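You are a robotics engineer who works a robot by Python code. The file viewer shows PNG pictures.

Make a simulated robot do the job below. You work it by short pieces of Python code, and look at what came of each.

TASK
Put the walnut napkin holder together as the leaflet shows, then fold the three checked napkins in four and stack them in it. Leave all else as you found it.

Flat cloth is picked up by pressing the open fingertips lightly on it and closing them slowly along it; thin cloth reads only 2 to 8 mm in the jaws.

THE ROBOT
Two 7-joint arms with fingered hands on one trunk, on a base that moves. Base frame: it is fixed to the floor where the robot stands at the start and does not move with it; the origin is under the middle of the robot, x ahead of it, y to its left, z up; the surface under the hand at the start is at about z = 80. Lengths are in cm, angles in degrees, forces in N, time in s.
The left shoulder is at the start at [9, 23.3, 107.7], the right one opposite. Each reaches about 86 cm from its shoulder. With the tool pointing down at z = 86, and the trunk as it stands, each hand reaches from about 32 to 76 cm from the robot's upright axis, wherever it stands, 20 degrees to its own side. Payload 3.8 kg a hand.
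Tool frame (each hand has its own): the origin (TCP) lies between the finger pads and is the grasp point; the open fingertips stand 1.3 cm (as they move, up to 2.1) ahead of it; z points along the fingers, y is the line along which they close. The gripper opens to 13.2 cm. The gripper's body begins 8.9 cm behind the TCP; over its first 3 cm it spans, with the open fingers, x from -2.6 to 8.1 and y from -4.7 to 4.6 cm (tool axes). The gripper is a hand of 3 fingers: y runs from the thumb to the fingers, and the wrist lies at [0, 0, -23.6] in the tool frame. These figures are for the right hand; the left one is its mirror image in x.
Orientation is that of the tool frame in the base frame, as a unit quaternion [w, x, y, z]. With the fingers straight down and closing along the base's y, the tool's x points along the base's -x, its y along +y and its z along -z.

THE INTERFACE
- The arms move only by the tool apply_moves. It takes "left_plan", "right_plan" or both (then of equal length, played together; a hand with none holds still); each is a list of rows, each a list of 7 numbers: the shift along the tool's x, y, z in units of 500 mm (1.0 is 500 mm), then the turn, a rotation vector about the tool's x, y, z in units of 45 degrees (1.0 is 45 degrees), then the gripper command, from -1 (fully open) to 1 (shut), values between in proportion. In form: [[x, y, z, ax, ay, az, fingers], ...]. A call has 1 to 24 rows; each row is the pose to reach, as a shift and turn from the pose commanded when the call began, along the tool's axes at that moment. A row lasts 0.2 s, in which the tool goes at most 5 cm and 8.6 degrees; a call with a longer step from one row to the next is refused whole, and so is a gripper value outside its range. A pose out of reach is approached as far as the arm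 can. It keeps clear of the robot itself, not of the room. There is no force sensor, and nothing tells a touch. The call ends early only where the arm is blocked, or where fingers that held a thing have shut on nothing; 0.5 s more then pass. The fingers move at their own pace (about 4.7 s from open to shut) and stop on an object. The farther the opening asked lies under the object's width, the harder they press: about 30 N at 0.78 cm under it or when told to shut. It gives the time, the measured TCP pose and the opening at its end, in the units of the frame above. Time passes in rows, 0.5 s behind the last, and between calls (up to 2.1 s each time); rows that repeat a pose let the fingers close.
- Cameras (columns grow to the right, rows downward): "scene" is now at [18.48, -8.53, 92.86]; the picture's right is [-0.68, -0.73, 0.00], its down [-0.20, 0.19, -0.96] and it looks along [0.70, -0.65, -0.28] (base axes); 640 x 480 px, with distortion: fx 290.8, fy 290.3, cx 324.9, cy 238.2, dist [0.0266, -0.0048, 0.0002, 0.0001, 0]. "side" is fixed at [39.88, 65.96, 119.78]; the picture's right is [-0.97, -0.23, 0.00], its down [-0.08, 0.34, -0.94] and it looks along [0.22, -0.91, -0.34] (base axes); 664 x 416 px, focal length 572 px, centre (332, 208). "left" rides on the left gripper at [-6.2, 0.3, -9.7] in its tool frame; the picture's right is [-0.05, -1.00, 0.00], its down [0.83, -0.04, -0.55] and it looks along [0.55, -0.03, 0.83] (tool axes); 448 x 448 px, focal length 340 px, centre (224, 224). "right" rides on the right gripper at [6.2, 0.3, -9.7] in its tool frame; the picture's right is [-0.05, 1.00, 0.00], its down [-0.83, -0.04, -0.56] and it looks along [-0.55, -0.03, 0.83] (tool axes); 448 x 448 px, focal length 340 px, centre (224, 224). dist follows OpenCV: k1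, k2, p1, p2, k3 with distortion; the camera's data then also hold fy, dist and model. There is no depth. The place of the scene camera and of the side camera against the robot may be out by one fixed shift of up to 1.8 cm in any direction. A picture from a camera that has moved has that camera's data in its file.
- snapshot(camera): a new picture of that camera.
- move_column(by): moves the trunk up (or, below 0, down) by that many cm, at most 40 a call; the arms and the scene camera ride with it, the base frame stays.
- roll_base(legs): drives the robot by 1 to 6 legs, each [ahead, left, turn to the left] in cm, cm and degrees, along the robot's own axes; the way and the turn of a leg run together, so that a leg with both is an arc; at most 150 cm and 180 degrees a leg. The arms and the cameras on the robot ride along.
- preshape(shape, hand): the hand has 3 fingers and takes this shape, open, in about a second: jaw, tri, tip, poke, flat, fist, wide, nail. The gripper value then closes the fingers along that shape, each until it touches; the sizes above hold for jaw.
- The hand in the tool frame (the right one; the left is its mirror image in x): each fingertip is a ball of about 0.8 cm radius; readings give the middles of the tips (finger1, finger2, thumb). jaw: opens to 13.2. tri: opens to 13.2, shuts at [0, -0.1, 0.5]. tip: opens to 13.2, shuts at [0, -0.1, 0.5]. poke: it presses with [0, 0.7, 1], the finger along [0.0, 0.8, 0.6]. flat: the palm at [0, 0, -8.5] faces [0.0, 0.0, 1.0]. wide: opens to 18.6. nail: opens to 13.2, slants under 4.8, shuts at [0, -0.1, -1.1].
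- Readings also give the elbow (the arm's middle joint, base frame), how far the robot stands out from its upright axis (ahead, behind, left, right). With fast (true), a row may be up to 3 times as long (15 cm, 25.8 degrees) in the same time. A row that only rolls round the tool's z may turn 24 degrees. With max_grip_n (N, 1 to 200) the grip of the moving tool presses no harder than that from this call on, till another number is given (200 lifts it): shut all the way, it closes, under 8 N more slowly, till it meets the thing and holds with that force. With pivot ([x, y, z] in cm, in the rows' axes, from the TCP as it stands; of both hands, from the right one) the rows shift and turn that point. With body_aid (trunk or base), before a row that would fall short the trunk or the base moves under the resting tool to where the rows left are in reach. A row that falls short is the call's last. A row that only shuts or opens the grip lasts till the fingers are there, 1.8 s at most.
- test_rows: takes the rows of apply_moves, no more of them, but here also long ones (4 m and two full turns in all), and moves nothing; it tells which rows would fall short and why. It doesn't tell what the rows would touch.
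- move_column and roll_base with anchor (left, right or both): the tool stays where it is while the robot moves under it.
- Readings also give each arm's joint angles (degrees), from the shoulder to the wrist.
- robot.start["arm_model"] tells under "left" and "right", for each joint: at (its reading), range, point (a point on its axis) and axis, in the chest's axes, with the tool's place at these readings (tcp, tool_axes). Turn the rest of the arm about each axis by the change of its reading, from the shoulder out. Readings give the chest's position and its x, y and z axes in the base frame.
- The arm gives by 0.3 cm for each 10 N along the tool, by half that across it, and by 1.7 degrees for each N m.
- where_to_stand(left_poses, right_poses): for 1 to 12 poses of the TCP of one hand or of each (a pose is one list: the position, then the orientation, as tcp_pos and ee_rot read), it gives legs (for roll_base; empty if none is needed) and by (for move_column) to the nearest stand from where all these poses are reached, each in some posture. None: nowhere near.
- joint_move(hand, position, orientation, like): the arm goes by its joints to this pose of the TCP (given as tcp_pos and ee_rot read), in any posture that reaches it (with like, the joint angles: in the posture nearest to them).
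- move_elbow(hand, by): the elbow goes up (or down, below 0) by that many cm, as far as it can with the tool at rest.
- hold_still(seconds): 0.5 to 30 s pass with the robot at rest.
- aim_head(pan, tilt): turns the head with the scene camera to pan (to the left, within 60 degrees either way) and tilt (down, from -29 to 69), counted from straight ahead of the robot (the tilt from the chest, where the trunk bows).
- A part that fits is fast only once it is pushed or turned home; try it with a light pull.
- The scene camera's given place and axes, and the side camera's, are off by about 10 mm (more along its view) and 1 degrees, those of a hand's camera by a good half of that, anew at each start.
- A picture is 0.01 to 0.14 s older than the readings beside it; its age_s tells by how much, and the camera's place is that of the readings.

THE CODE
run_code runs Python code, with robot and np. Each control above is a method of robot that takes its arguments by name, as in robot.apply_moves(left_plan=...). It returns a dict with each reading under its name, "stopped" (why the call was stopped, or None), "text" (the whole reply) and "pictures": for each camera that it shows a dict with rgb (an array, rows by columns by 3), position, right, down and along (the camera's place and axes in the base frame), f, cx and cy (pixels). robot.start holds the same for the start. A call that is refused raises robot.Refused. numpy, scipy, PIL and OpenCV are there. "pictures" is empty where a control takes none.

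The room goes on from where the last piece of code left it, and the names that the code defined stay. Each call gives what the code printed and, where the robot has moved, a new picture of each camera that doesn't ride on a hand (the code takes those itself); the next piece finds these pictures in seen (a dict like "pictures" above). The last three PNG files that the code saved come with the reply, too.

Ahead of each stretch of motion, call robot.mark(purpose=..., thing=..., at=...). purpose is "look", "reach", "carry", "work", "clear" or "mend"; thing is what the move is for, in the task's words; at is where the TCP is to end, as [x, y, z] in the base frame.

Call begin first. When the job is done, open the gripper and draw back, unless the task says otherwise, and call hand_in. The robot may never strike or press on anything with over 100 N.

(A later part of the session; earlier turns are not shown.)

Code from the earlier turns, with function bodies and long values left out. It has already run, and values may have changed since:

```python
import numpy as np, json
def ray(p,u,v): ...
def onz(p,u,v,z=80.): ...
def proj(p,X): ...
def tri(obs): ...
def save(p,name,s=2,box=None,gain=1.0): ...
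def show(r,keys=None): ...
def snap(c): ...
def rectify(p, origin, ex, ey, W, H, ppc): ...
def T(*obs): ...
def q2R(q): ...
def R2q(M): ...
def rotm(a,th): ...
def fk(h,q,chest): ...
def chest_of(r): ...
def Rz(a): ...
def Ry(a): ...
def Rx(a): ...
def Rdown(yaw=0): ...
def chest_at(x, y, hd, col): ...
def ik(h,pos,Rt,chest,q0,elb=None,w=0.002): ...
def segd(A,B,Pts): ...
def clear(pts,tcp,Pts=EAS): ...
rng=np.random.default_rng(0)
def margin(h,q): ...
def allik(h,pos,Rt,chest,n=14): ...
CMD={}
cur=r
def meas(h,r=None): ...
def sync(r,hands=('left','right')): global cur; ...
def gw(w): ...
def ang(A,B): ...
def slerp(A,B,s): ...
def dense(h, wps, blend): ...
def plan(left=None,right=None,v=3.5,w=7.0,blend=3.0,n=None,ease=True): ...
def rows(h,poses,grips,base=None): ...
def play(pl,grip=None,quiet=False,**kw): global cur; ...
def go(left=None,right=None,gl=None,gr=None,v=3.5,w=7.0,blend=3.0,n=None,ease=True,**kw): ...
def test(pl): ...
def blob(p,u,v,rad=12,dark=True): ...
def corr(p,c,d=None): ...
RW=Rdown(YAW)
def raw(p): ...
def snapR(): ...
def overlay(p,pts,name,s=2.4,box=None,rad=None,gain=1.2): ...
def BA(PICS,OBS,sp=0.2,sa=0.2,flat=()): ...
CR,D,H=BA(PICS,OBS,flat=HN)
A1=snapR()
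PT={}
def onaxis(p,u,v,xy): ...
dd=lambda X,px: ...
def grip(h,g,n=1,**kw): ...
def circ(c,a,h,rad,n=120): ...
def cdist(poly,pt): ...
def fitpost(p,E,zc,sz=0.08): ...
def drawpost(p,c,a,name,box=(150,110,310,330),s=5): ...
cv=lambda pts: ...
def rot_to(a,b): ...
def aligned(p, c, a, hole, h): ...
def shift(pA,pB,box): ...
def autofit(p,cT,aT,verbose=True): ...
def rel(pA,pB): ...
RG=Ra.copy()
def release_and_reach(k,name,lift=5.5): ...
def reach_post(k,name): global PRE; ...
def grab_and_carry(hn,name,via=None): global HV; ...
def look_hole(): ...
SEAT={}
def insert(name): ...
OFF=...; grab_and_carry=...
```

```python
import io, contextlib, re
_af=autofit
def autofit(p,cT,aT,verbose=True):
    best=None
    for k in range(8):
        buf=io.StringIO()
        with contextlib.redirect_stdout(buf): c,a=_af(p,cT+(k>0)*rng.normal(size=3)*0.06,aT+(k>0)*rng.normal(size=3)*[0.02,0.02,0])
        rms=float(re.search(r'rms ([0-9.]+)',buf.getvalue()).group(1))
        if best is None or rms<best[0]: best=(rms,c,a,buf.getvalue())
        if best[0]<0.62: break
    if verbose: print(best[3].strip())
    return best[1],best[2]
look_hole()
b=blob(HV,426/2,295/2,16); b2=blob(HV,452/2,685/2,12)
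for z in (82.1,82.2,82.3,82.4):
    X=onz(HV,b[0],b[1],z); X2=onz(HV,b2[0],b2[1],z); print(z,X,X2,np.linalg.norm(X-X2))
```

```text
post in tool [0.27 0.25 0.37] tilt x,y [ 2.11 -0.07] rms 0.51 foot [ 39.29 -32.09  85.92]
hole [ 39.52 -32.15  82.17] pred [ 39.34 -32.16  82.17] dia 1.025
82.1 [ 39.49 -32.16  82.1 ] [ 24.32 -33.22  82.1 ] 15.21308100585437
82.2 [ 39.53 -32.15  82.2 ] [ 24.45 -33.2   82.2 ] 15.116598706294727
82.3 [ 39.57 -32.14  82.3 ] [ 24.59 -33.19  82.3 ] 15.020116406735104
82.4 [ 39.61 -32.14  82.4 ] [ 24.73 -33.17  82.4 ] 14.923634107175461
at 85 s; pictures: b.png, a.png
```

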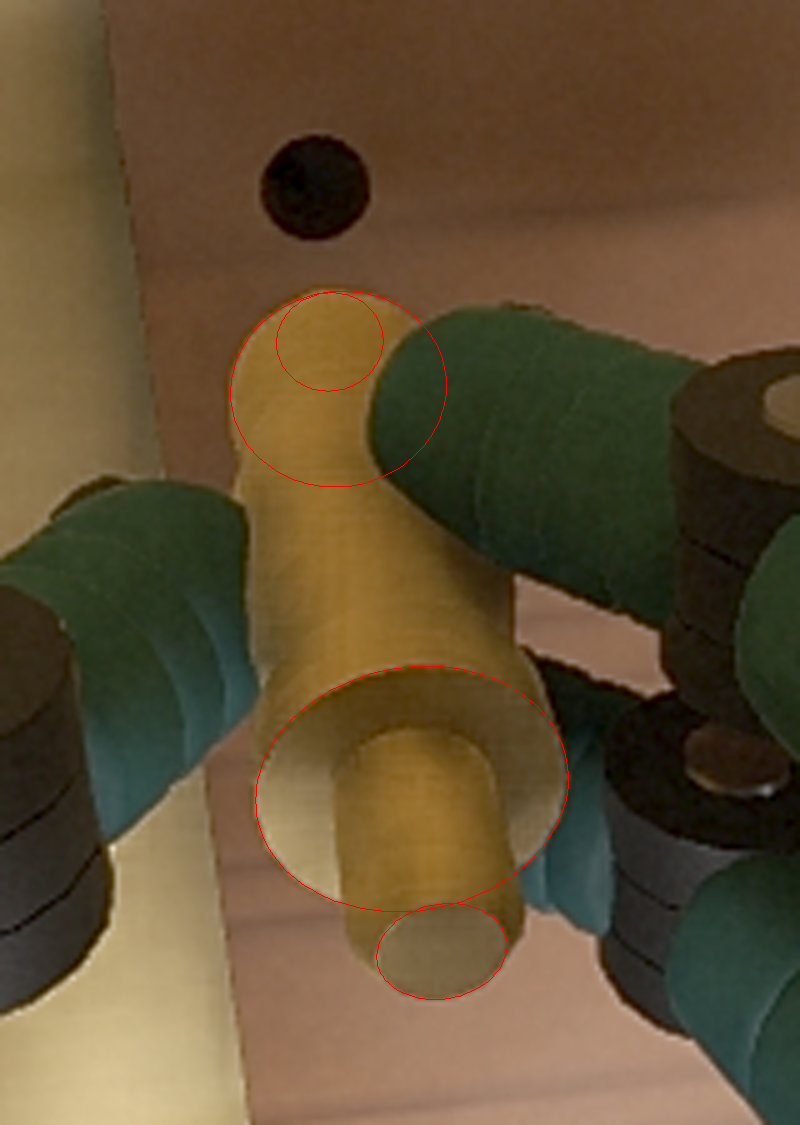

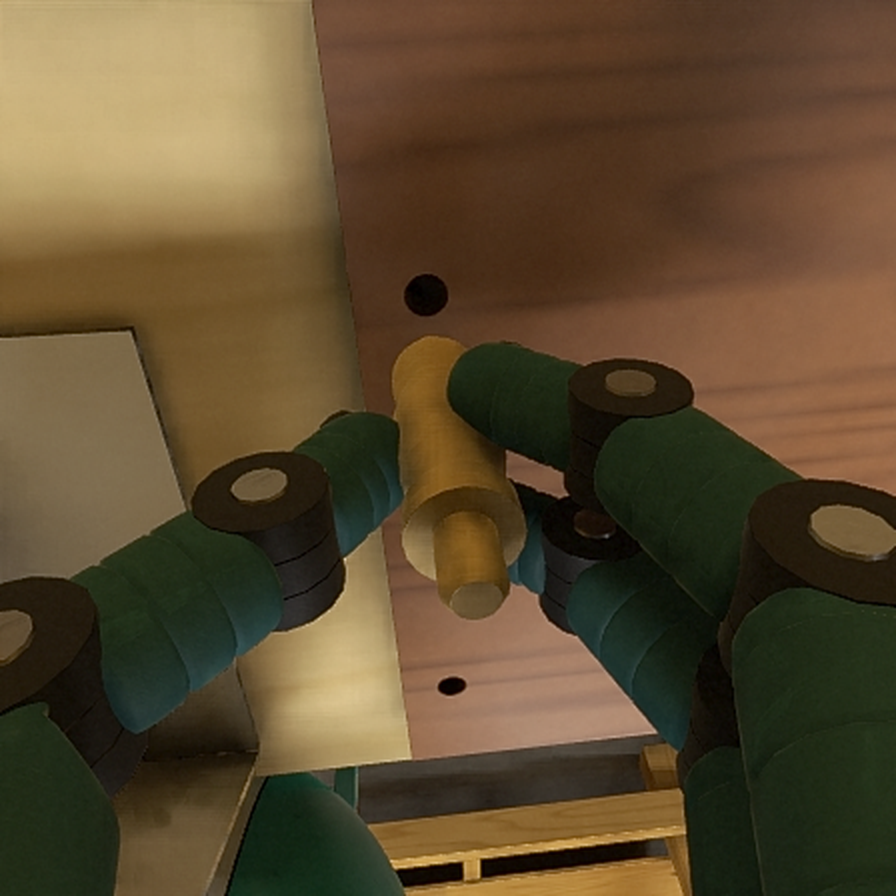

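```python
HV['hole']=onz(HV,b[0],b[1],82.24)
if insert('the fourth post'):
    C4=release_and_reach(None,('the fourth post',''),lift=6.5); save(C4,'a.png',2,None,1.3)
qn=cur['right_joint angles']
tg=dict(p2=((52.6,-24,85.3),RG),Ln=((24.4,-33,85),RG),Ln_up=((24.4,-33,93),RG),Rn=((26,-59.5,85),RG),r1=((58.5,-20.3,82.5),RW),r2=((58.5,-15.6,82.5),RW),r3=((55,-11,82.5),RW),railL=((31,-32.6,88),RW),railR=((33,-59,88),RW),railB=((47,-45,88),Rdown(93.6)))
for st in [(-7,-13.2,0,0),(-10,-13.2,0,0),(0,-13.2,0,11.5),(0,-13.2,0,0)]:
    print(st)
    for n,(t,Rr) in tg.items():
        q,e,pts=ik('right',t,Rr,chest_at(*st),qn)
        print('  ',n,q.round(0),round(e,2),pts[3].round(0),np.array(clear(pts,t)))
```

```text
t=87.1 right at [ 39.29 -31.83  85.7 ] err [ 0.04  0.04 -0.12] ang 0.34 w 0.65 q [110.3, 74.3, -73.8, 133.0, -85.3, 90.8, -9.4] elb [32.89, -58.61, 111.39]
t=88.2 right at [ 39.31 -31.79  84.95] err [0.06 0.08 0.48] ang 0.25 w 0.75 q [109.2, 74.1, -74.1, 133.1, -86.8, 90.2, -9.2] elb [33.01, -58.71, 110.99]
post in tool [0.23 0.3  0.25] tilt x,y [-0.07 -0.05] rms 0.7 foot [ 39.57 -32.09  82.24]
seated
(-7, -13.2, 0, 0)
   p2 [116.  44. -77.  73. -88.  94. -39.] 0.0 [ 33. -44. 109.] [19.4 14.9 21.5]
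   Ln [ 84.  66. -42. 141. -84. 110.  -1.] 1.36 [ 25. -59. 101.] [27.1  8.   7.1]
   Ln_up [ 96.  70. -37. 142. -68. 112.   4.] 0.0 [ 25. -59. 107.] [27.5 13.2  8.2]
   Rn [ 97. 125. -81. 129. -83.  74. -66.] 0.01 [ -0. -67. 118.] [28.9 33.7 33.6]
   r1 [115.  32. -76.  48. -89.  89. -52.] 0.0 [ 34. -38. 107.] [13.8 13.  27.2]
   r2 [117.  23. -77.  39. -89.  89. -53.] 0.0 [ 34. -33. 107.] [ 9.3  8.9 27.2]
   r3 [117.  23. -77.  48. -89.  88. -43.] 0.0 [ 34. -32. 107.] [ 8.8  7.8 23.8]
   railL [110.  81. -70. 134. -79.  87. -15.] 0.0 [ 22. -61. 113.] [28.7  9.9  8.8]
   railR [ 99. 115. -76. 114. -75.  80. -71.] 0.0 [  5. -68. 116.] [28.9 35.7 35.2]
   railB [110.  81. -76.  95. -80.  88.  35.] 0.01 [ 22. -61. 112.] [28.7 26.8 26.5]
(-10, -13.2, 0, 0)
   p2 [116.  40. -78.  62. -89.  94. -46.] 0.01 [ 31. -42. 109.] [17.9 13.  21.5]
   Ln [109.  77. -74. 140. -84.  90.  -6.] 0.0 [ 21. -60. 112.] [30.5  9.4  7.4]
   Ln_up [119.  80. -67. 137. -69.  96.  -8.] 0.0 [ 20. -60. 115.] [31.  13.2  8.2]
   Rn [ 97. 120. -80. 124. -83.  76. -65.] 0.0 [ -1. -67. 117.] [31.3 33.7 33.6]
   r1 [117.  21. -76.  24. -89.  89. -66.] 0.0 [ 31. -31. 107.] [ 7.8  7.1 27.2]
   r2 [121.  14. -87.  17. -78.  86. -66.] 0.72 [ 30. -27. 107.] [ 4.   3.  26.2]
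   r3 [120.  13. -77.  26. -88.  89. -56.] 0.0 [ 30. -27. 107.] [ 3.4  2.  23.8]
   railL [110.  79. -70. 127. -80.  88. -19.] 0.01 [ 20. -60. 112.] [30.7  9.9  8.8]
   railR [100. 110. -75. 108. -76.  82. -72.] 0.0 [  5. -67. 115.] [31.3 35.7 35.2]
   railB [110.  77. -77.  87. -81.  89.  32.] 0.0 [ 21. -60. 112.] [30.4 26.6 26.5]
(0, -13.2, 0, 11.5)
   p2 [ 90.  35. -87.  72. -91.  79. -38.] 0.0 [ 34. -43. 117.] [21.3 16.  21.5]
   Ln [  47.   54.  -54.  138. -113.  107.   -9.] 1.47 [ 21. -59. 104.] [31.   7.7  7. ]
   Ln_up [ 60.  57. -49. 138. -92. 110.  -4.] 2.93 [ 25. -59. 110.] [30.6 10.7  7.9]
   Rn [  49.  108.  -74.  127. -101.   57.  -55.] 0.0 [  5. -68. 127.] [34.  33.7 33.6]
   r1 [ 88.  21. -84.  43. -87.  75. -54.] 0.0 [ 34. -36. 114.] [14.4 13.2 27.2]
   r2 [ 89.  11. -84.  32. -87.  76. -56.] 0.01 [ 34. -31. 113.] [ 9.6  9.  27.2]
   r3 [ 90.  11. -85.  42. -88.  75. -45.] 0.0 [ 34. -31. 114.] [ 9.7  8.6 23.8]
   railL [  84.   70.  -88.  134. -100.   72.  -10.] 0.01 [ 25. -60. 121.] [32.5  9.9  8.8]
   railR [ 76. 103. -93. 115. -86.  60. -67.] 0.0 [  9. -68. 126.] [33.8 35.7 35.2]
   railB [ 83.  72. -87.  96. -86.  70.  37.] 0.0 [ 24. -61. 121.] [32.9 26.8 26.5]
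(0, -13.2, 0, 0)
   p2 [114.  51. -76.  94. -87.  94. -26.] 0.0 [ 39. -48. 110.] [19.8 18.1 21.5]
   Ln [110.  66. -77. 131. -69.  96.  -3.] 9.26 [ 35. -56. 110.] [22.5  7.1  6.8]
   Ln_up [107.  67. -51. 131. -55. 110.   3.] 8.26 [ 34. -56. 110.] [22.8 11.6  6. ]
   Rn [ 65. 143. -64. 139. -75.  54. -73.] 0.01 [  3. -61. 126.] [23.8 33.7 33.6]
   r1 [112.  43. -76.  77. -89.  88. -35.] 0.0 [ 40. -44. 107.] [17.5 19.5 27.2]
   r2 [114.  36. -77.  71. -89.  88. -34.] 0.01 [ 41. -40. 107.] [15.  17.3 27.2]
   r3 [116.  32. -77.  75. -89.  88. -26.] 0.01 [ 41. -37. 107.] [13.5 15.1 23.8]
   railL [ 85.  67. -37. 131. -74. 110.  -8.] 5.02 [ 32. -59. 102.] [23.  11.7 10.1]
   railR [100. 128. -79. 126. -74.  76. -73.] 0.0 [  5. -67. 118.] [23.5 35.7 35.2]
   railB [109.  92. -76. 112. -79.  86.  42.] 0.0 [ 24. -64. 113.] [23.5 26.8 26.5]
at 91 s; pictures: scene, side, a.png
```

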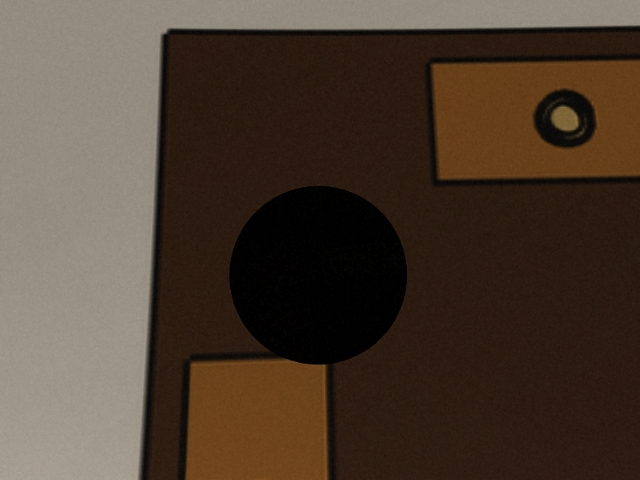

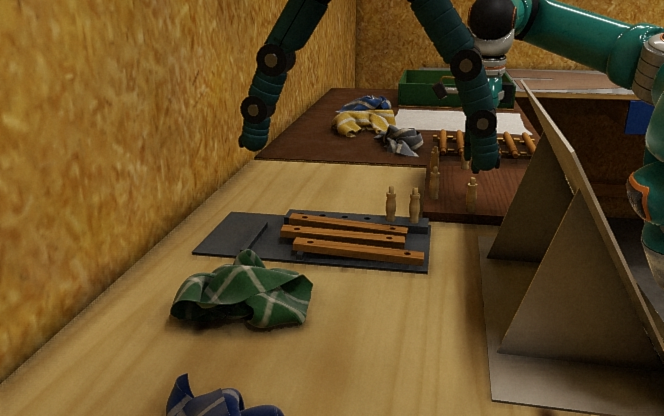

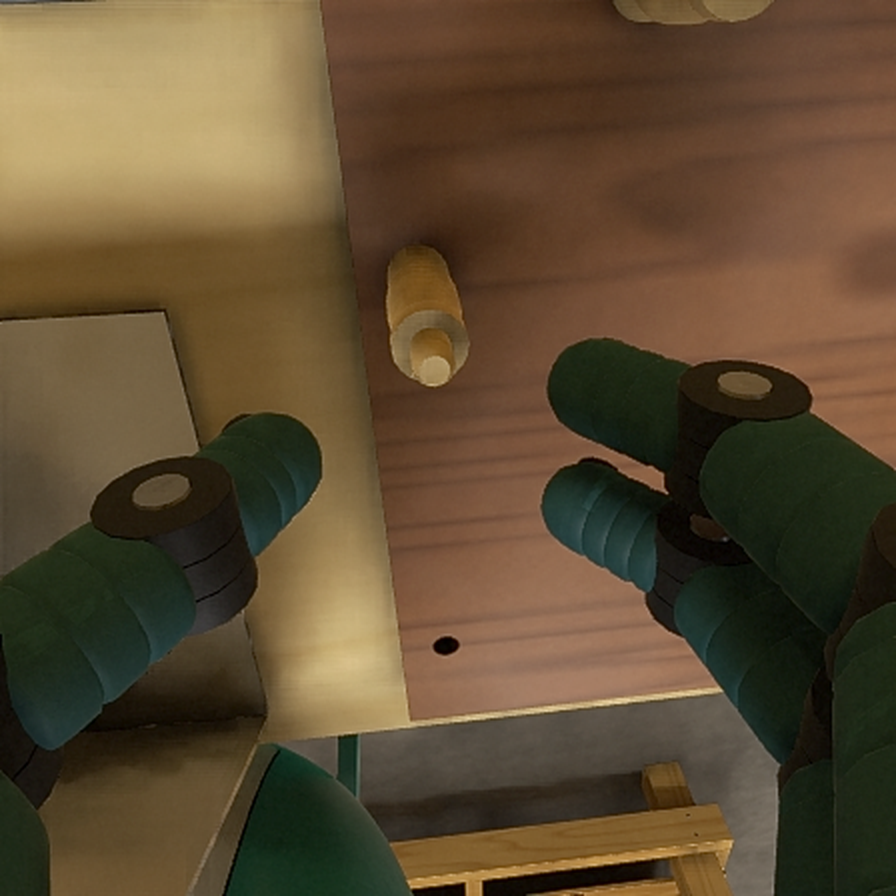

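```python
robot.mark(purpose='reach',thing='the fifth post',at=[52.5,-24,85.4])
r=robot.roll_base(legs=[[-11.5,0,0]],anchor='right'); sync(r); show(r,['stopped','robot','right_tcp','right_joint'])
CMD['right']=(CMD['right'][0]+[-0.05,0,0.18],CMD['right'][1])
reach_post('p2','the fifth post')
overlay(PRE,[PT[k] for k in ('p2','p1')],'b.png',4,(120,100,340,340),0.32)
print(meas('right')[0]-CMD['right'][0],ang(meas('right')[1],CMD['right'][1]))
```

```text
stopped : None
right_tcp_pos : [39.42, -31.86, 91.59]
right_joint angles : [116.7, 67.5, -72.6, 105.9, -82.2, 97.7, -28.3]
robot x, y, heading : [-10.85, -13.41, 0.3]
[ 0.05  0.01 -0.14] 0.2303342439318352
at 96 s; pictures: scene, side, b.png
```

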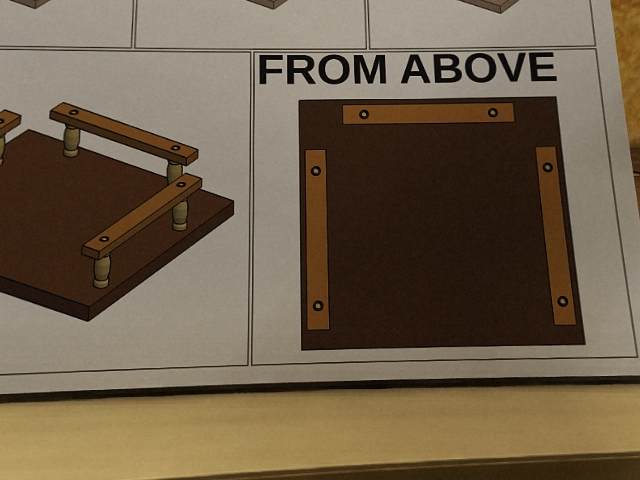

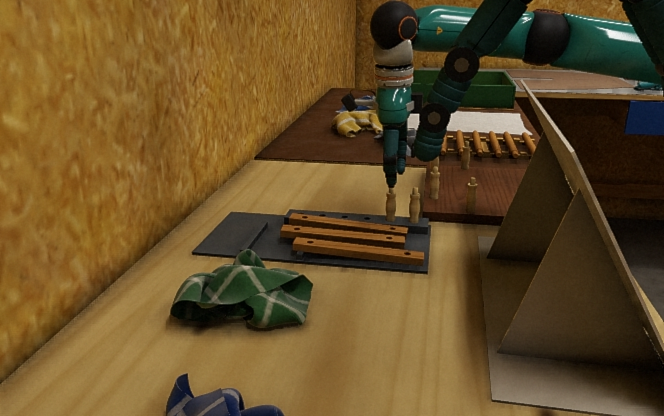

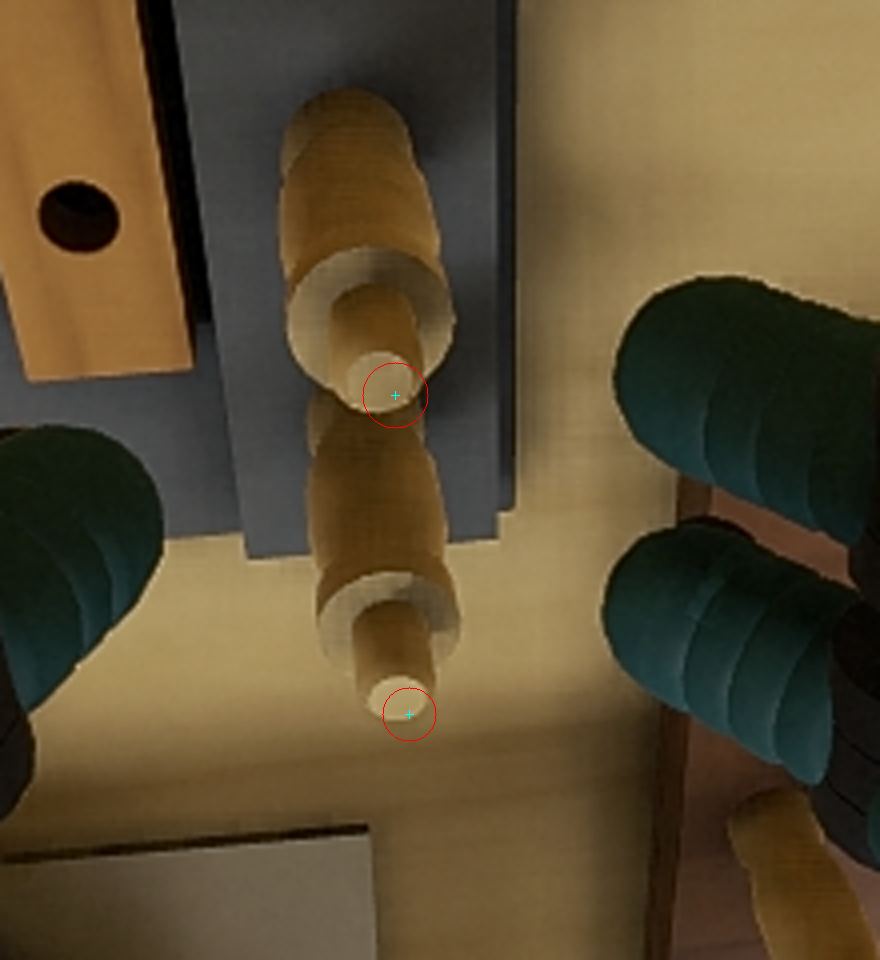

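```python
n2=onz(PRE,120+380/4,100+382/4,88.44); n1=onz(PRE,120+397/4,100+698/4,88.44); print(n2-PT['p2'],n1-PT['p1'])
PRE['tgt']=PRE['tgt']+(n2-PT['p2'])+[-0.05,0,0.15]; PT['p1']=n1
grab_and_carry('Rn','the fifth post',via=[(51,-28,95.5),(29,-56,95)])
```

```text
[ 0.15  0.15 -0.  ] [ 0.26  0.15 -0.  ]
t=99.0 right at [ 52.58 -23.92  85.32] err [ 0.02 -0.05 -0.13] ang 0.3 w 0.68 q [116.4, 38.8, -77.1, 59.4, -89.9, 94.5, -47.4] elb [30.2, -40.99, 108.69]
t=103.6 right at [ 25.83 -59.42  88.81] err [ 0.03 -0.04 -0.2 ] ang 0.19 w 0.57 q [104.4, 120.3, -79.5, 122.6, -79.7, 83.5, -66.5] elb [-1.49, -67.6, 116.61]
post in tool [0.29 0.35 0.32] tilt x,y [ 1.86 -1.27] rms 0.53 foot [ 26.05 -59.73  86.03]
hole [ 26.15 -59.51  82.21] pred [ 26.05 -59.73  82.21] dia 1.01
at 104 s; pictures: scene, side, b.png, a.png
```

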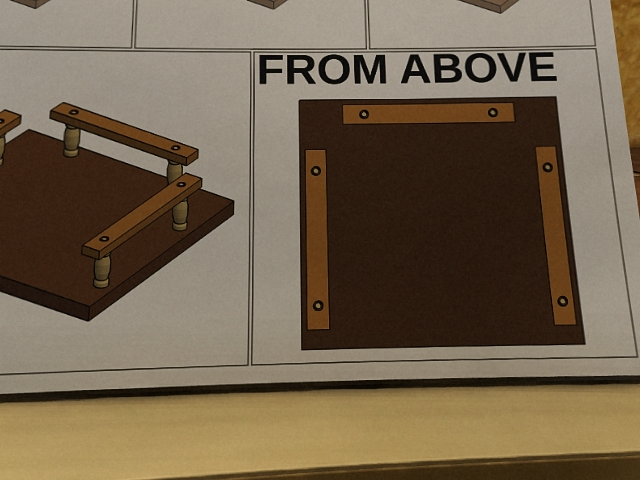

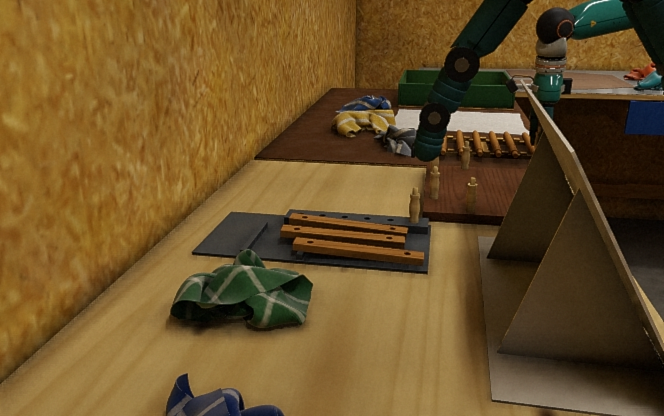

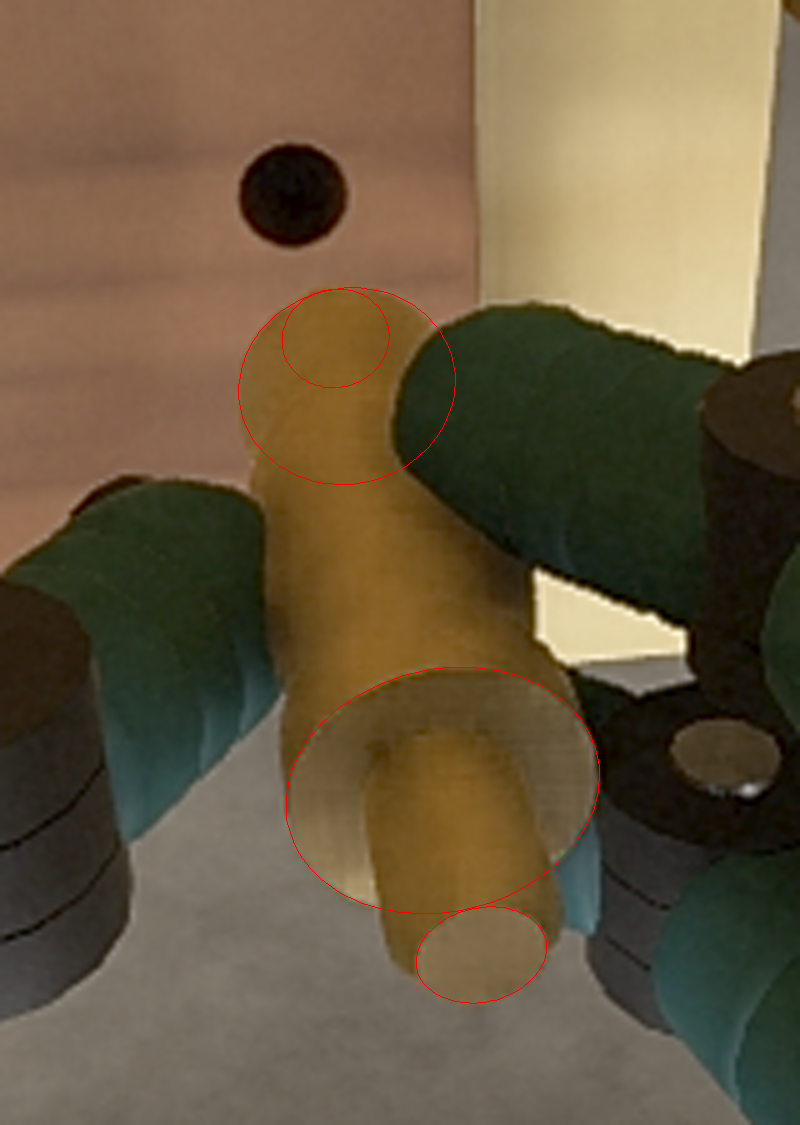

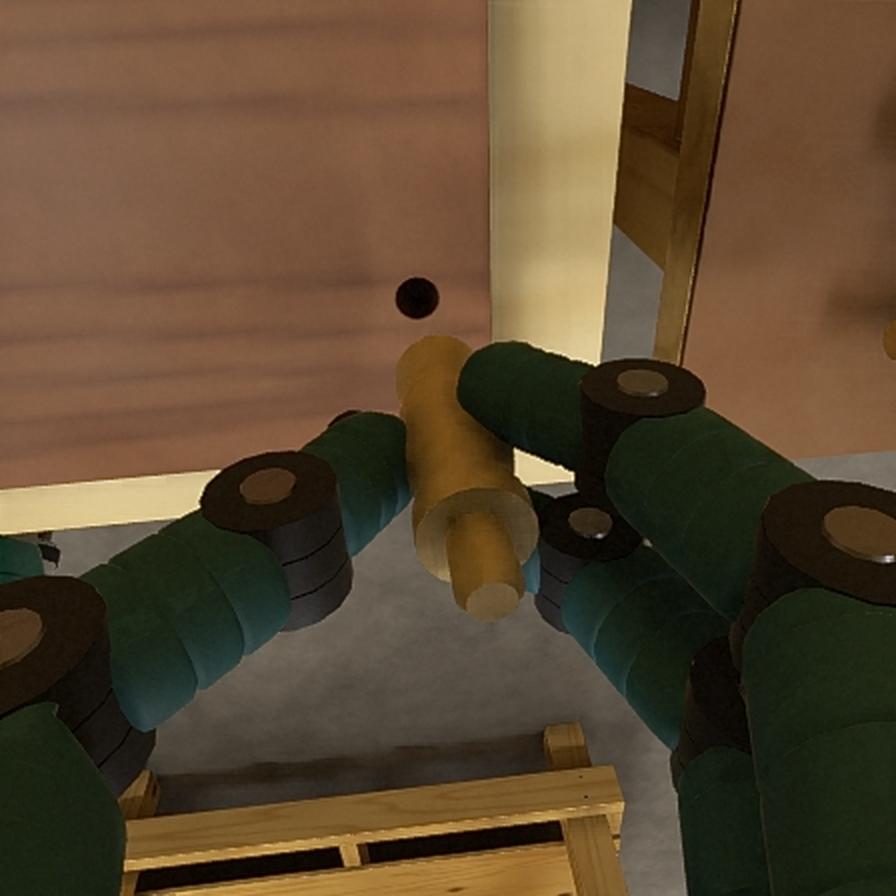

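```python
if insert('the fifth post'):
    C5=release_and_reach('p1',('the fifth post','the sixth post'))
    save(C5,'c.png',2,None,1.3)
    PRE['tgt']=PRE['tgt']+[-0.05,0,0.15]; OFF=np.array([0.35,0.28,0.12])
    grab_and_carry('Ln','the sixth post',via=[(47,-33,95.5),(27,-35,94.5)])
```

```text
t=105.1 right at [ 25.82 -59.16  85.54] err [ 0.01 -0.06 -0.19] ang 0.18 w 0.55 q [100.9, 120.0, -82.1, 125.9, -85.0, 76.7, -62.9] elb [-1.21, -67.59, 116.5]
t=106.2 right at [ 25.84 -59.06  84.84] err [0.03 0.04 0.46] ang 0.41 w 0.6 q [99.9, 119.5, -82.6, 126.1, -86.2, 75.2, -62.3] elb [-0.98, -67.69, 116.49]
post in tool [0.31 0.43 0.16] tilt x,y [0.22 0.22] rms 0.5 foot [ 26.17 -59.5   82.25]
seated
t=115.7 right at [ 48.61 -24.1   85.33] err [ 0.11 -0.01 -0.12] ang 0.43 w 0.75 q [115.5, 45.1, -77.1, 74.9, -88.6, 94.2, -38.2] elb [29.5, -44.48, 109.1]
t=119.4 right at [ 24.17 -32.75  88.8 ] err [ 0.01  0.02 -0.21] ang 0.3 w 0.72 q [114.1, 78.3, -71.0, 138.6, -77.1, 92.7, -6.7] elb [19.9, -59.78, 113.4]
post in tool [0.18 0.63 0.32] tilt x,y [-1.06 -3.25] rms 0.63 foot [ 24.44 -33.25  86.05]
hole [ 24.6  -33.07  82.21] pred [ 24.41 -33.12  82.21] dia 1.014
at 119 s; pictures: scene, side, c.png, b.png, a.png
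```

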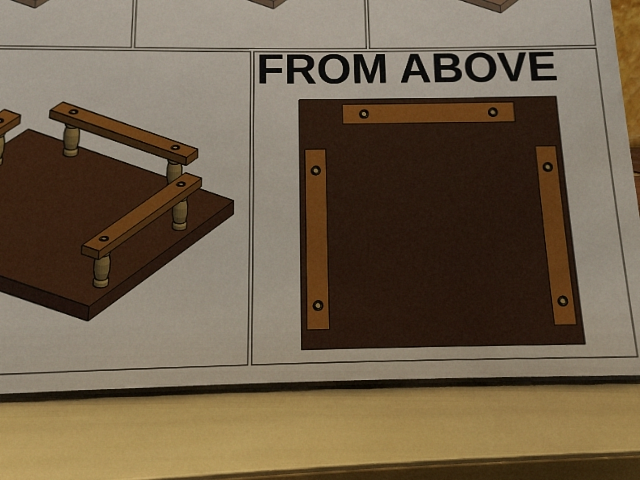

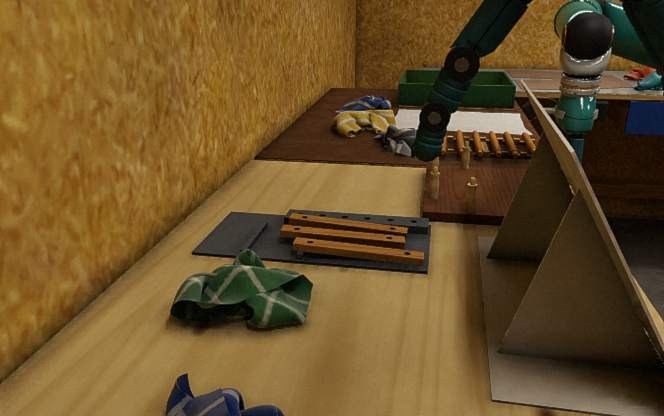

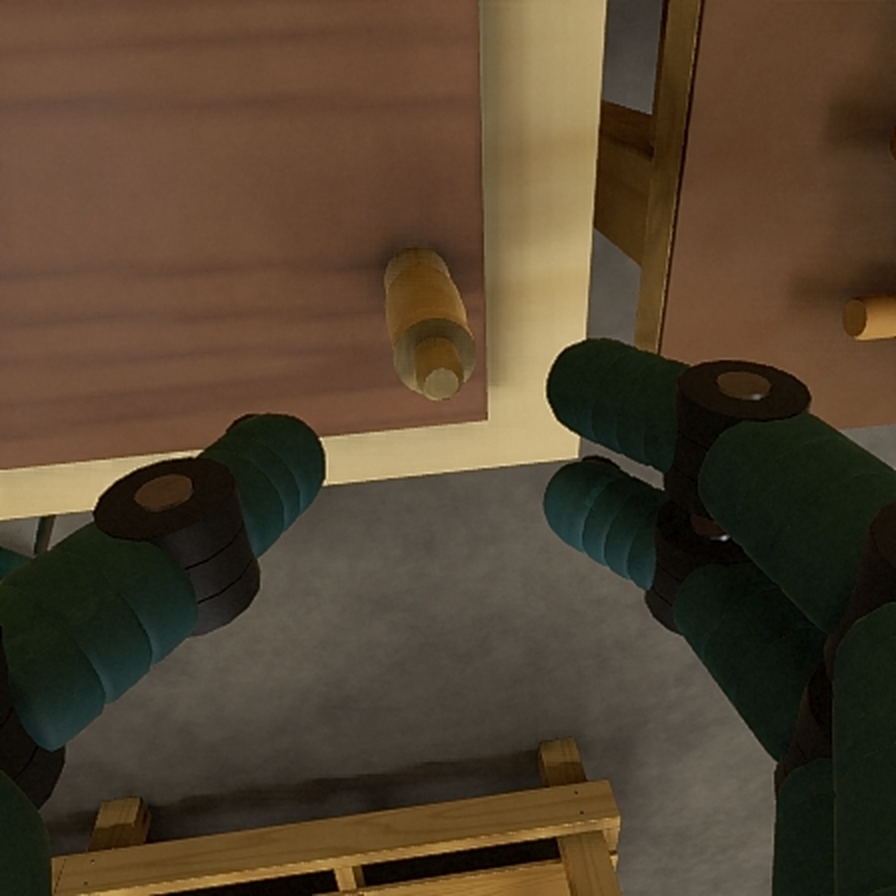

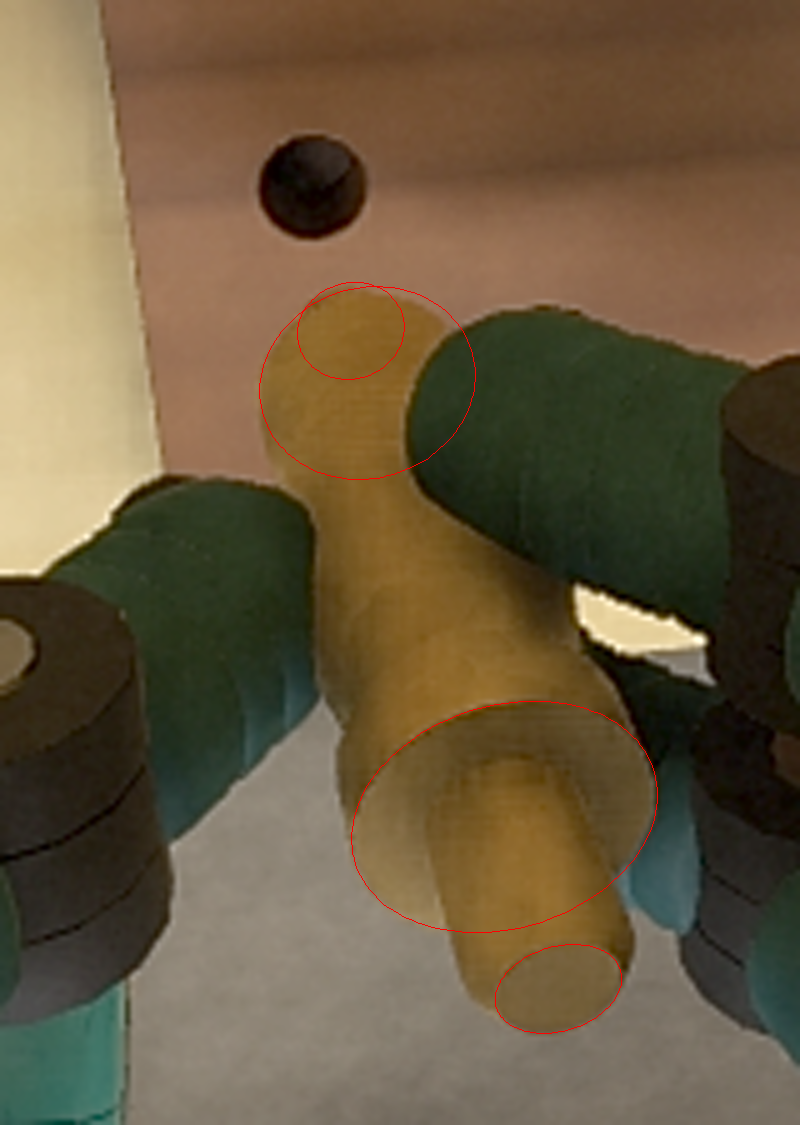

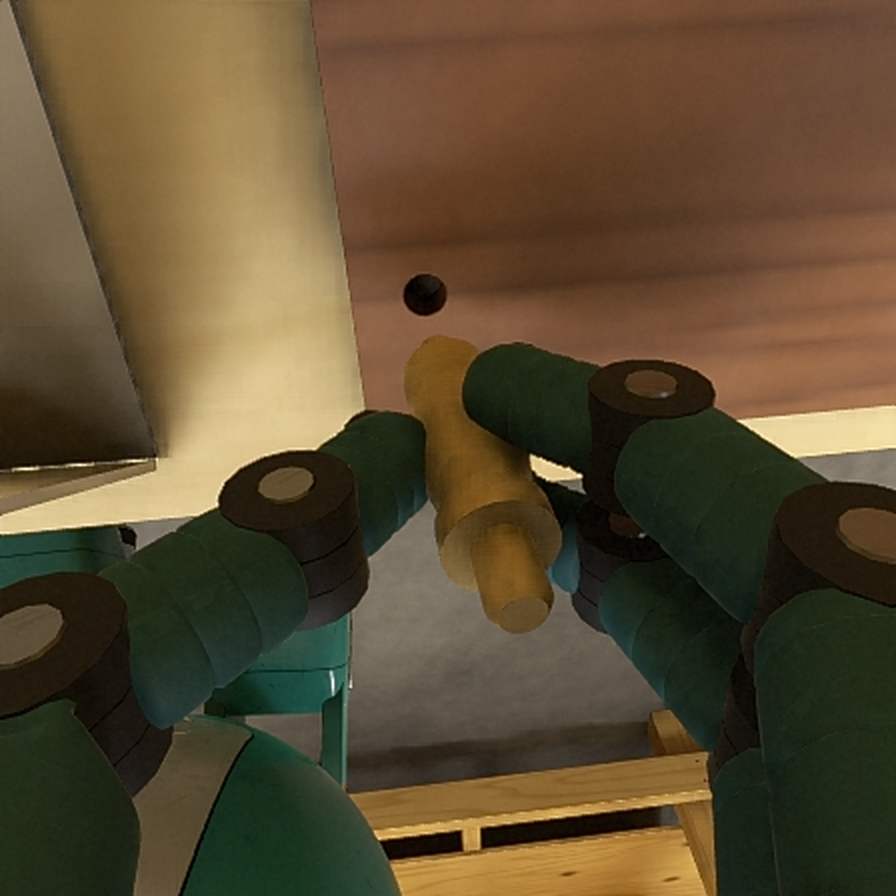

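```python
pa,Ra=aligned(HV,HV['c'],HV['a'],HV['hole'],0.0)
r=test(plan(right=[(pa,Ra),(pa+[0,0,-2],Ra)],v=1))
q,e,pts=ik('right',pa-[0,0,1.3],Ra,chest_of(cur),cur['right_joint angles']); print(q,e,clear(pts,pa))
if 'every row' in r['text'] and insert('the sixth post'):
    p0,Rr=CMD['right']
    robot.mark(purpose='clear',thing='the sixth post',at=(p0+[0,0,6]).tolist())
    grip('right',gw(3.4),quiet=True)
    go(right=[(p0+[0,-0.3,6.5],RG)],v=2.2,ease=False)
    C6=snapR(); save(C6,'a.png',2,None,1.3)
print(SEAT)
```

```text
every row is in reach
right fingertips at the last pose, as now bent (base frame): [[25.7, -33.7, 83.8], [23.3, -33.8, 84.0], [24.4, -31.8, 83.7]]
[110.89  73.18 -75.35 137.28 -83.11  92.9   -4.08] 0.001483488166009185 [np.float64(30.3), np.float64(7.8), np.float64(6.3)]
t=121.1 right at [ 24.44 -32.47  85.45] err [ 0.06 -0.04 -0.25] ang 0.24 w 0.72 q [112.4, 73.7, -76.1, 137.3, -82.4, 92.5, -4.6] elb [21.8, -58.31, 111.9]
t=122.2 right at [ 24.44 -32.38  84.85] err [0.06 0.05 0.5 ] ang 0.49 w 0.8 q [111.5, 73.2, -76.5, 137.3, -83.8, 92.2, -4.2] elb [21.9, -58.2, 111.51]
post in tool [0.14 0.64 0.22] tilt x,y [-0.22  0.15] rms 0.62 foot [ 24.63 -33.05  82.23]
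seated
t=125.2 right at [ 24.41 -32.77  91.28] err [ 0.02 -0.04 -0.12] ang 0.38 w 3.52 q [116.9, 78.7, -69.1, 136.9, -72.9, 95.0, -8.0] elb [19.7, -59.68, 114.5]
{'BR': array([ 47.52, -52.4 ,  82.24]), 'Rf': array([ 41.1 , -58.53,  82.22]), 'Lf': array([ 39.57, -32.09,  82.24]), 'Rn': array([ 26.17, -59.5 ,  82.25]), 'Ln': array([ 24.63, -33.05,  82.23])}
at 125 s; pictures: scene, side, a.png
```

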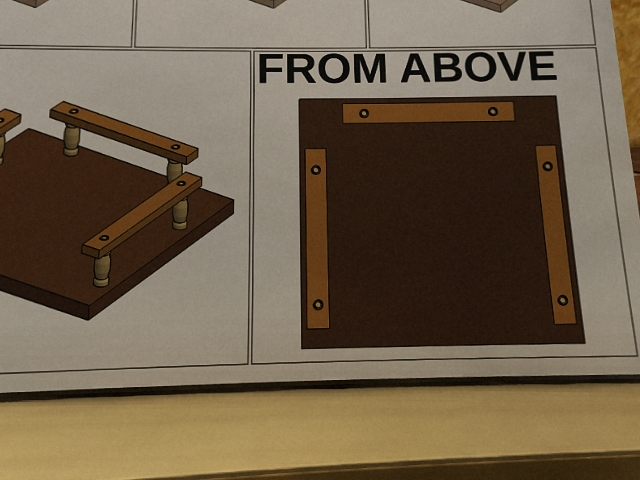

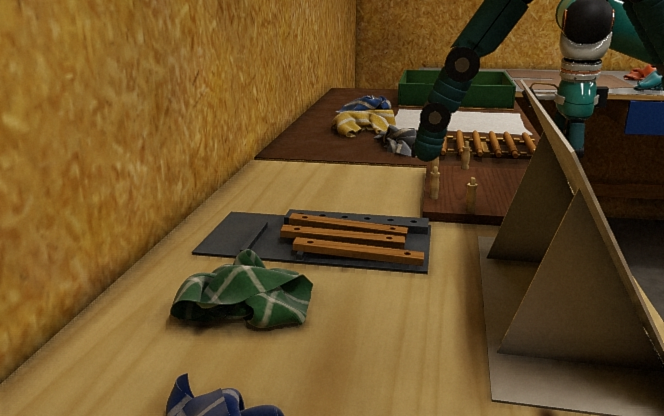

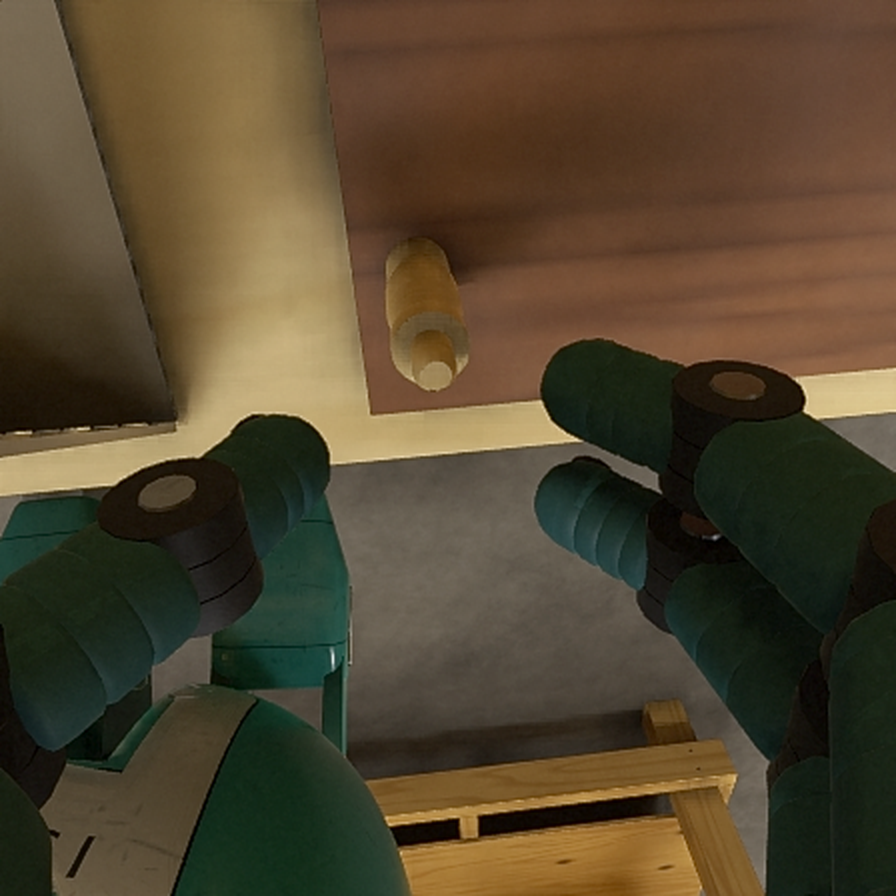

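```python
SEAT['BL']=np.array([46.55,-37.44,82.25])
b3=blob(A1,210/2.4,841/2.4,8); print('r3n',onz(A1,b3[0],b3[1],82.2))
b3f=blob(A1,52/2.4,521/2.4,13); print('r3f',onz(A1,b3f[0],b3f[1],83.0),'dia',b3f[2])
zt=lambda x:82.2+(x-51.7)/15.05*1.0
for n,(u,v) in dict(r1a=(311,316),r1b=(412,311),r2a=(79,324),r2b=(178,313)).items(): print(n,onz(A1,u/2.4,v/2.4,zt(69.3)))
for n,(u,v) in dict(r1c=(421,824),r1d=(482,823),r2c=(321,825),r2d=(379,822),r3c=(200,877),r3d=(258,876)).items(): print(n,onz(A1,u/2.4,v/2.4,zt(49.3)))
Xb=onz(A1,178/2.4,313/2.4,zt(69.3)); print('rail bottom corner',onaxis(A1,193/2.4,296/2.4,Xb))
print('rack',onz(A1,432/2.4,221/2.4,82.1),onz(A1,603/2.4,213/2.4,82.1),onz(A1,500/2.4,882/2.4,82.1))
b1=blob(A1,377/2.4,410/2.4,13); X=onz(A1,b1[0],b1[1],zt(66.7)); print('r1f',X,'dia',b1[2]/340*((X-A1['position'])@A1['along']))
Xr=onz(A1,603/2.4,213/2.4,82.1); print('rack foot',onaxis(A1,592/2.4,186/2.4,Xr))
qn=cur['right_joint angles']
tg=dict(r1=((61.5,-18.3,82.5),RW),r2=((61.3,-15.2,82.5),RW),r2u=((61.3,-15.2,90),RW),r3=((58,-10.8,82.5),RW),r3u=((58,-10.8,92),RW),railL=((34.3,-32.4,88),RW),railR=((36,-59,88),RW),railB=((47.2,-47,88),Rdown(93.6)))
for st in [(-3,-13.4,0,0),(-3,-15,0,0)]:
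    print(st)
    for n,(t,Rr) in tg.items():
        q,e,pts=ik('right',t,Rr,chest_at(*st),[114,51,-76,94,-87,94,-26])
        print('  ',n,q.round(0),round(e,2),pts[3].round(0),np.array(clear(pts,t)))
```

```text
r3n [ 47.98 -11.52  82.2 ]
r3f [ 63.07 -10.43  83.  ] dia 14.004333251895787
r1a [ 69.14 -18.45  83.37]
r1b [ 69.3  -20.81  83.37]
r2a [ 68.83 -12.99  83.37]
r2b [ 69.14 -15.37  83.37]
r1c [ 49.06 -19.64  82.04]
r1d [ 49.18 -21.97  82.04]
r2c [ 48.9  -15.82  82.04]
r2d [ 49.14 -18.05  82.04]
r3c [ 45.48 -10.49  82.04]
r3d [ 45.62 -12.86  82.04]
rail bottom corner [ 69.2  -15.33  82.25]
rack [ 71.02 -21.22  82.1 ] [ 71.28 -25.18  82.1 ] [ 45.57 -22.63  82.1 ]
r1f [ 66.72 -19.74  83.2 ] dia 0.9915178176021112
rack foot [ 71.25 -25.1   78.65]
(-3, -13.4, 0, 0)
   r1 [115.  30. -76.  50. -89.  89. -49.] 0.0 [ 38. -37. 107.] [13.3 14.7 30.2]
   r2 [116.  25. -76.  45. -89.  89. -49.] 0.0 [ 38. -34. 107.] [10.9 12.3 30. ]
   r2u [123.  26. -75.  43. -86.  95. -50.] 0.0 [ 38. -33. 111.] [10.8 12.2 30. ]
   r3 [117.  24. -76.  52. -89.  89. -40.] 0.0 [ 38. -33. 107.] [10.1 11.1 26.8]
   r3u [125.  25. -74.  49. -85.  97. -42.] 0.0 [ 37. -32. 112.] [10.1 11.4 26.8]
   railL [109.  80. -68. 135. -79.  88. -13.] 0.01 [ 26. -61. 112.] [25.8 10.1  9.3]
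   railR [ 97. 117. -75. 116. -74.  79. -71.] 0.0 [  8. -68. 116.] [25.8 35.9 35.7]
   railB [106.  89. -73. 104. -80.  87.  37.] 0.0 [ 23. -64. 112.] [25.8 28.5 28.2]
(-3, -15, 0, 0)
   r1 [116.  28. -76.  47. -89.  89. -49.] 0.0 [ 38. -37. 107.] [13.6 14.6 30.2]
   r2 [117.  22. -76.  41. -89.  89. -50.] 0.0 [ 38. -34. 107.] [11.  11.9 30. ]
   r2u [124.  23. -75.  38. -87.  95. -51.] 0.01 [ 38. -33. 111.] [10.7 11.8 30. ]
   r3 [118.  20. -76.  48. -89.  89. -41.] 0.0 [ 38. -33. 107.] [10.1 10.8 26.8]
   r3u [126.  21. -74.  45. -85.  97. -42.] 0.01 [ 37. -32. 112.] [10.1 11.  26.8]
   railL [110.  77. -69. 134. -79.  88. -10.] 0.0 [ 28. -62. 112.] [26.6 10.1  9.3]
   railR [ 98. 116. -74. 118. -75.  79. -68.] 0.0 [  8. -69. 116.] [26.6 35.9 35.7]
   railB [107.  87. -73. 105. -80.  88.  39.] 0.0 [ 23. -65. 112.] [26.6 28.5 28.2]
at 125 s; pictures: none, as the robot has not moved
```

```python
def railframe(hf,hn):
    x=(hf-hn)/np.linalg.norm(hf-hn); y=np.cross([0,0,-1.],x); y/=np.linalg.norm(y); return np.array([x,y,np.cross(x,y)]).T
hf=np.array([63.1,-10.4,83.05]); hn_=np.array([48.05,-11.5,82.2]); RR=railframe(hf,hn_)
g3=hf-5.2*RR[:,0]
robot.mark(purpose='reach',thing='the back rail',at=g3.tolist())
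go(right=[((29,-35,95),RW),((46,-31,95.5),RR)],v=3.5,gr=gw(3.3))
r=robot.roll_base(legs=[[8,0,0]]); sync(r); show(r,['stopped','robot','right_tcp'])
CMD['right']=(CMD['right'][0]+[-0.04,0,0.18],CMD['right'][1])
go(right=[((57,-14,93),RR),(g3+[0,0,6],RR)],v=3)
G1=snapR(); save(G1,'a.png',2.4,None,1.3)
```

```text
t=127.4 right at [ 46.02 -31.04  95.38] err [ 0.02 -0.04 -0.12] ang 0.06 w 3.55 q [119.5, 63.6, -71.3, 89.1, -81.1, 96.5, -40.5] elb [25.11, -53.2, 113.99]
stopped : None
right_tcp_pos : [53.92, -31.08, 95.3]
robot x, y, heading : [-3.11, -13.48, 0.3]
t=131.1 right at [ 57.93 -10.81  88.63] err [ 0.01 -0.03 -0.13] ang 0.13 w 3.55 q [121.8, 28.0, -75.5, 58.5, -88.0, 91.1, -36.7] elb [38.11, -34.3, 110.4]
at 131 s; pictures: scene, side, a.png
```

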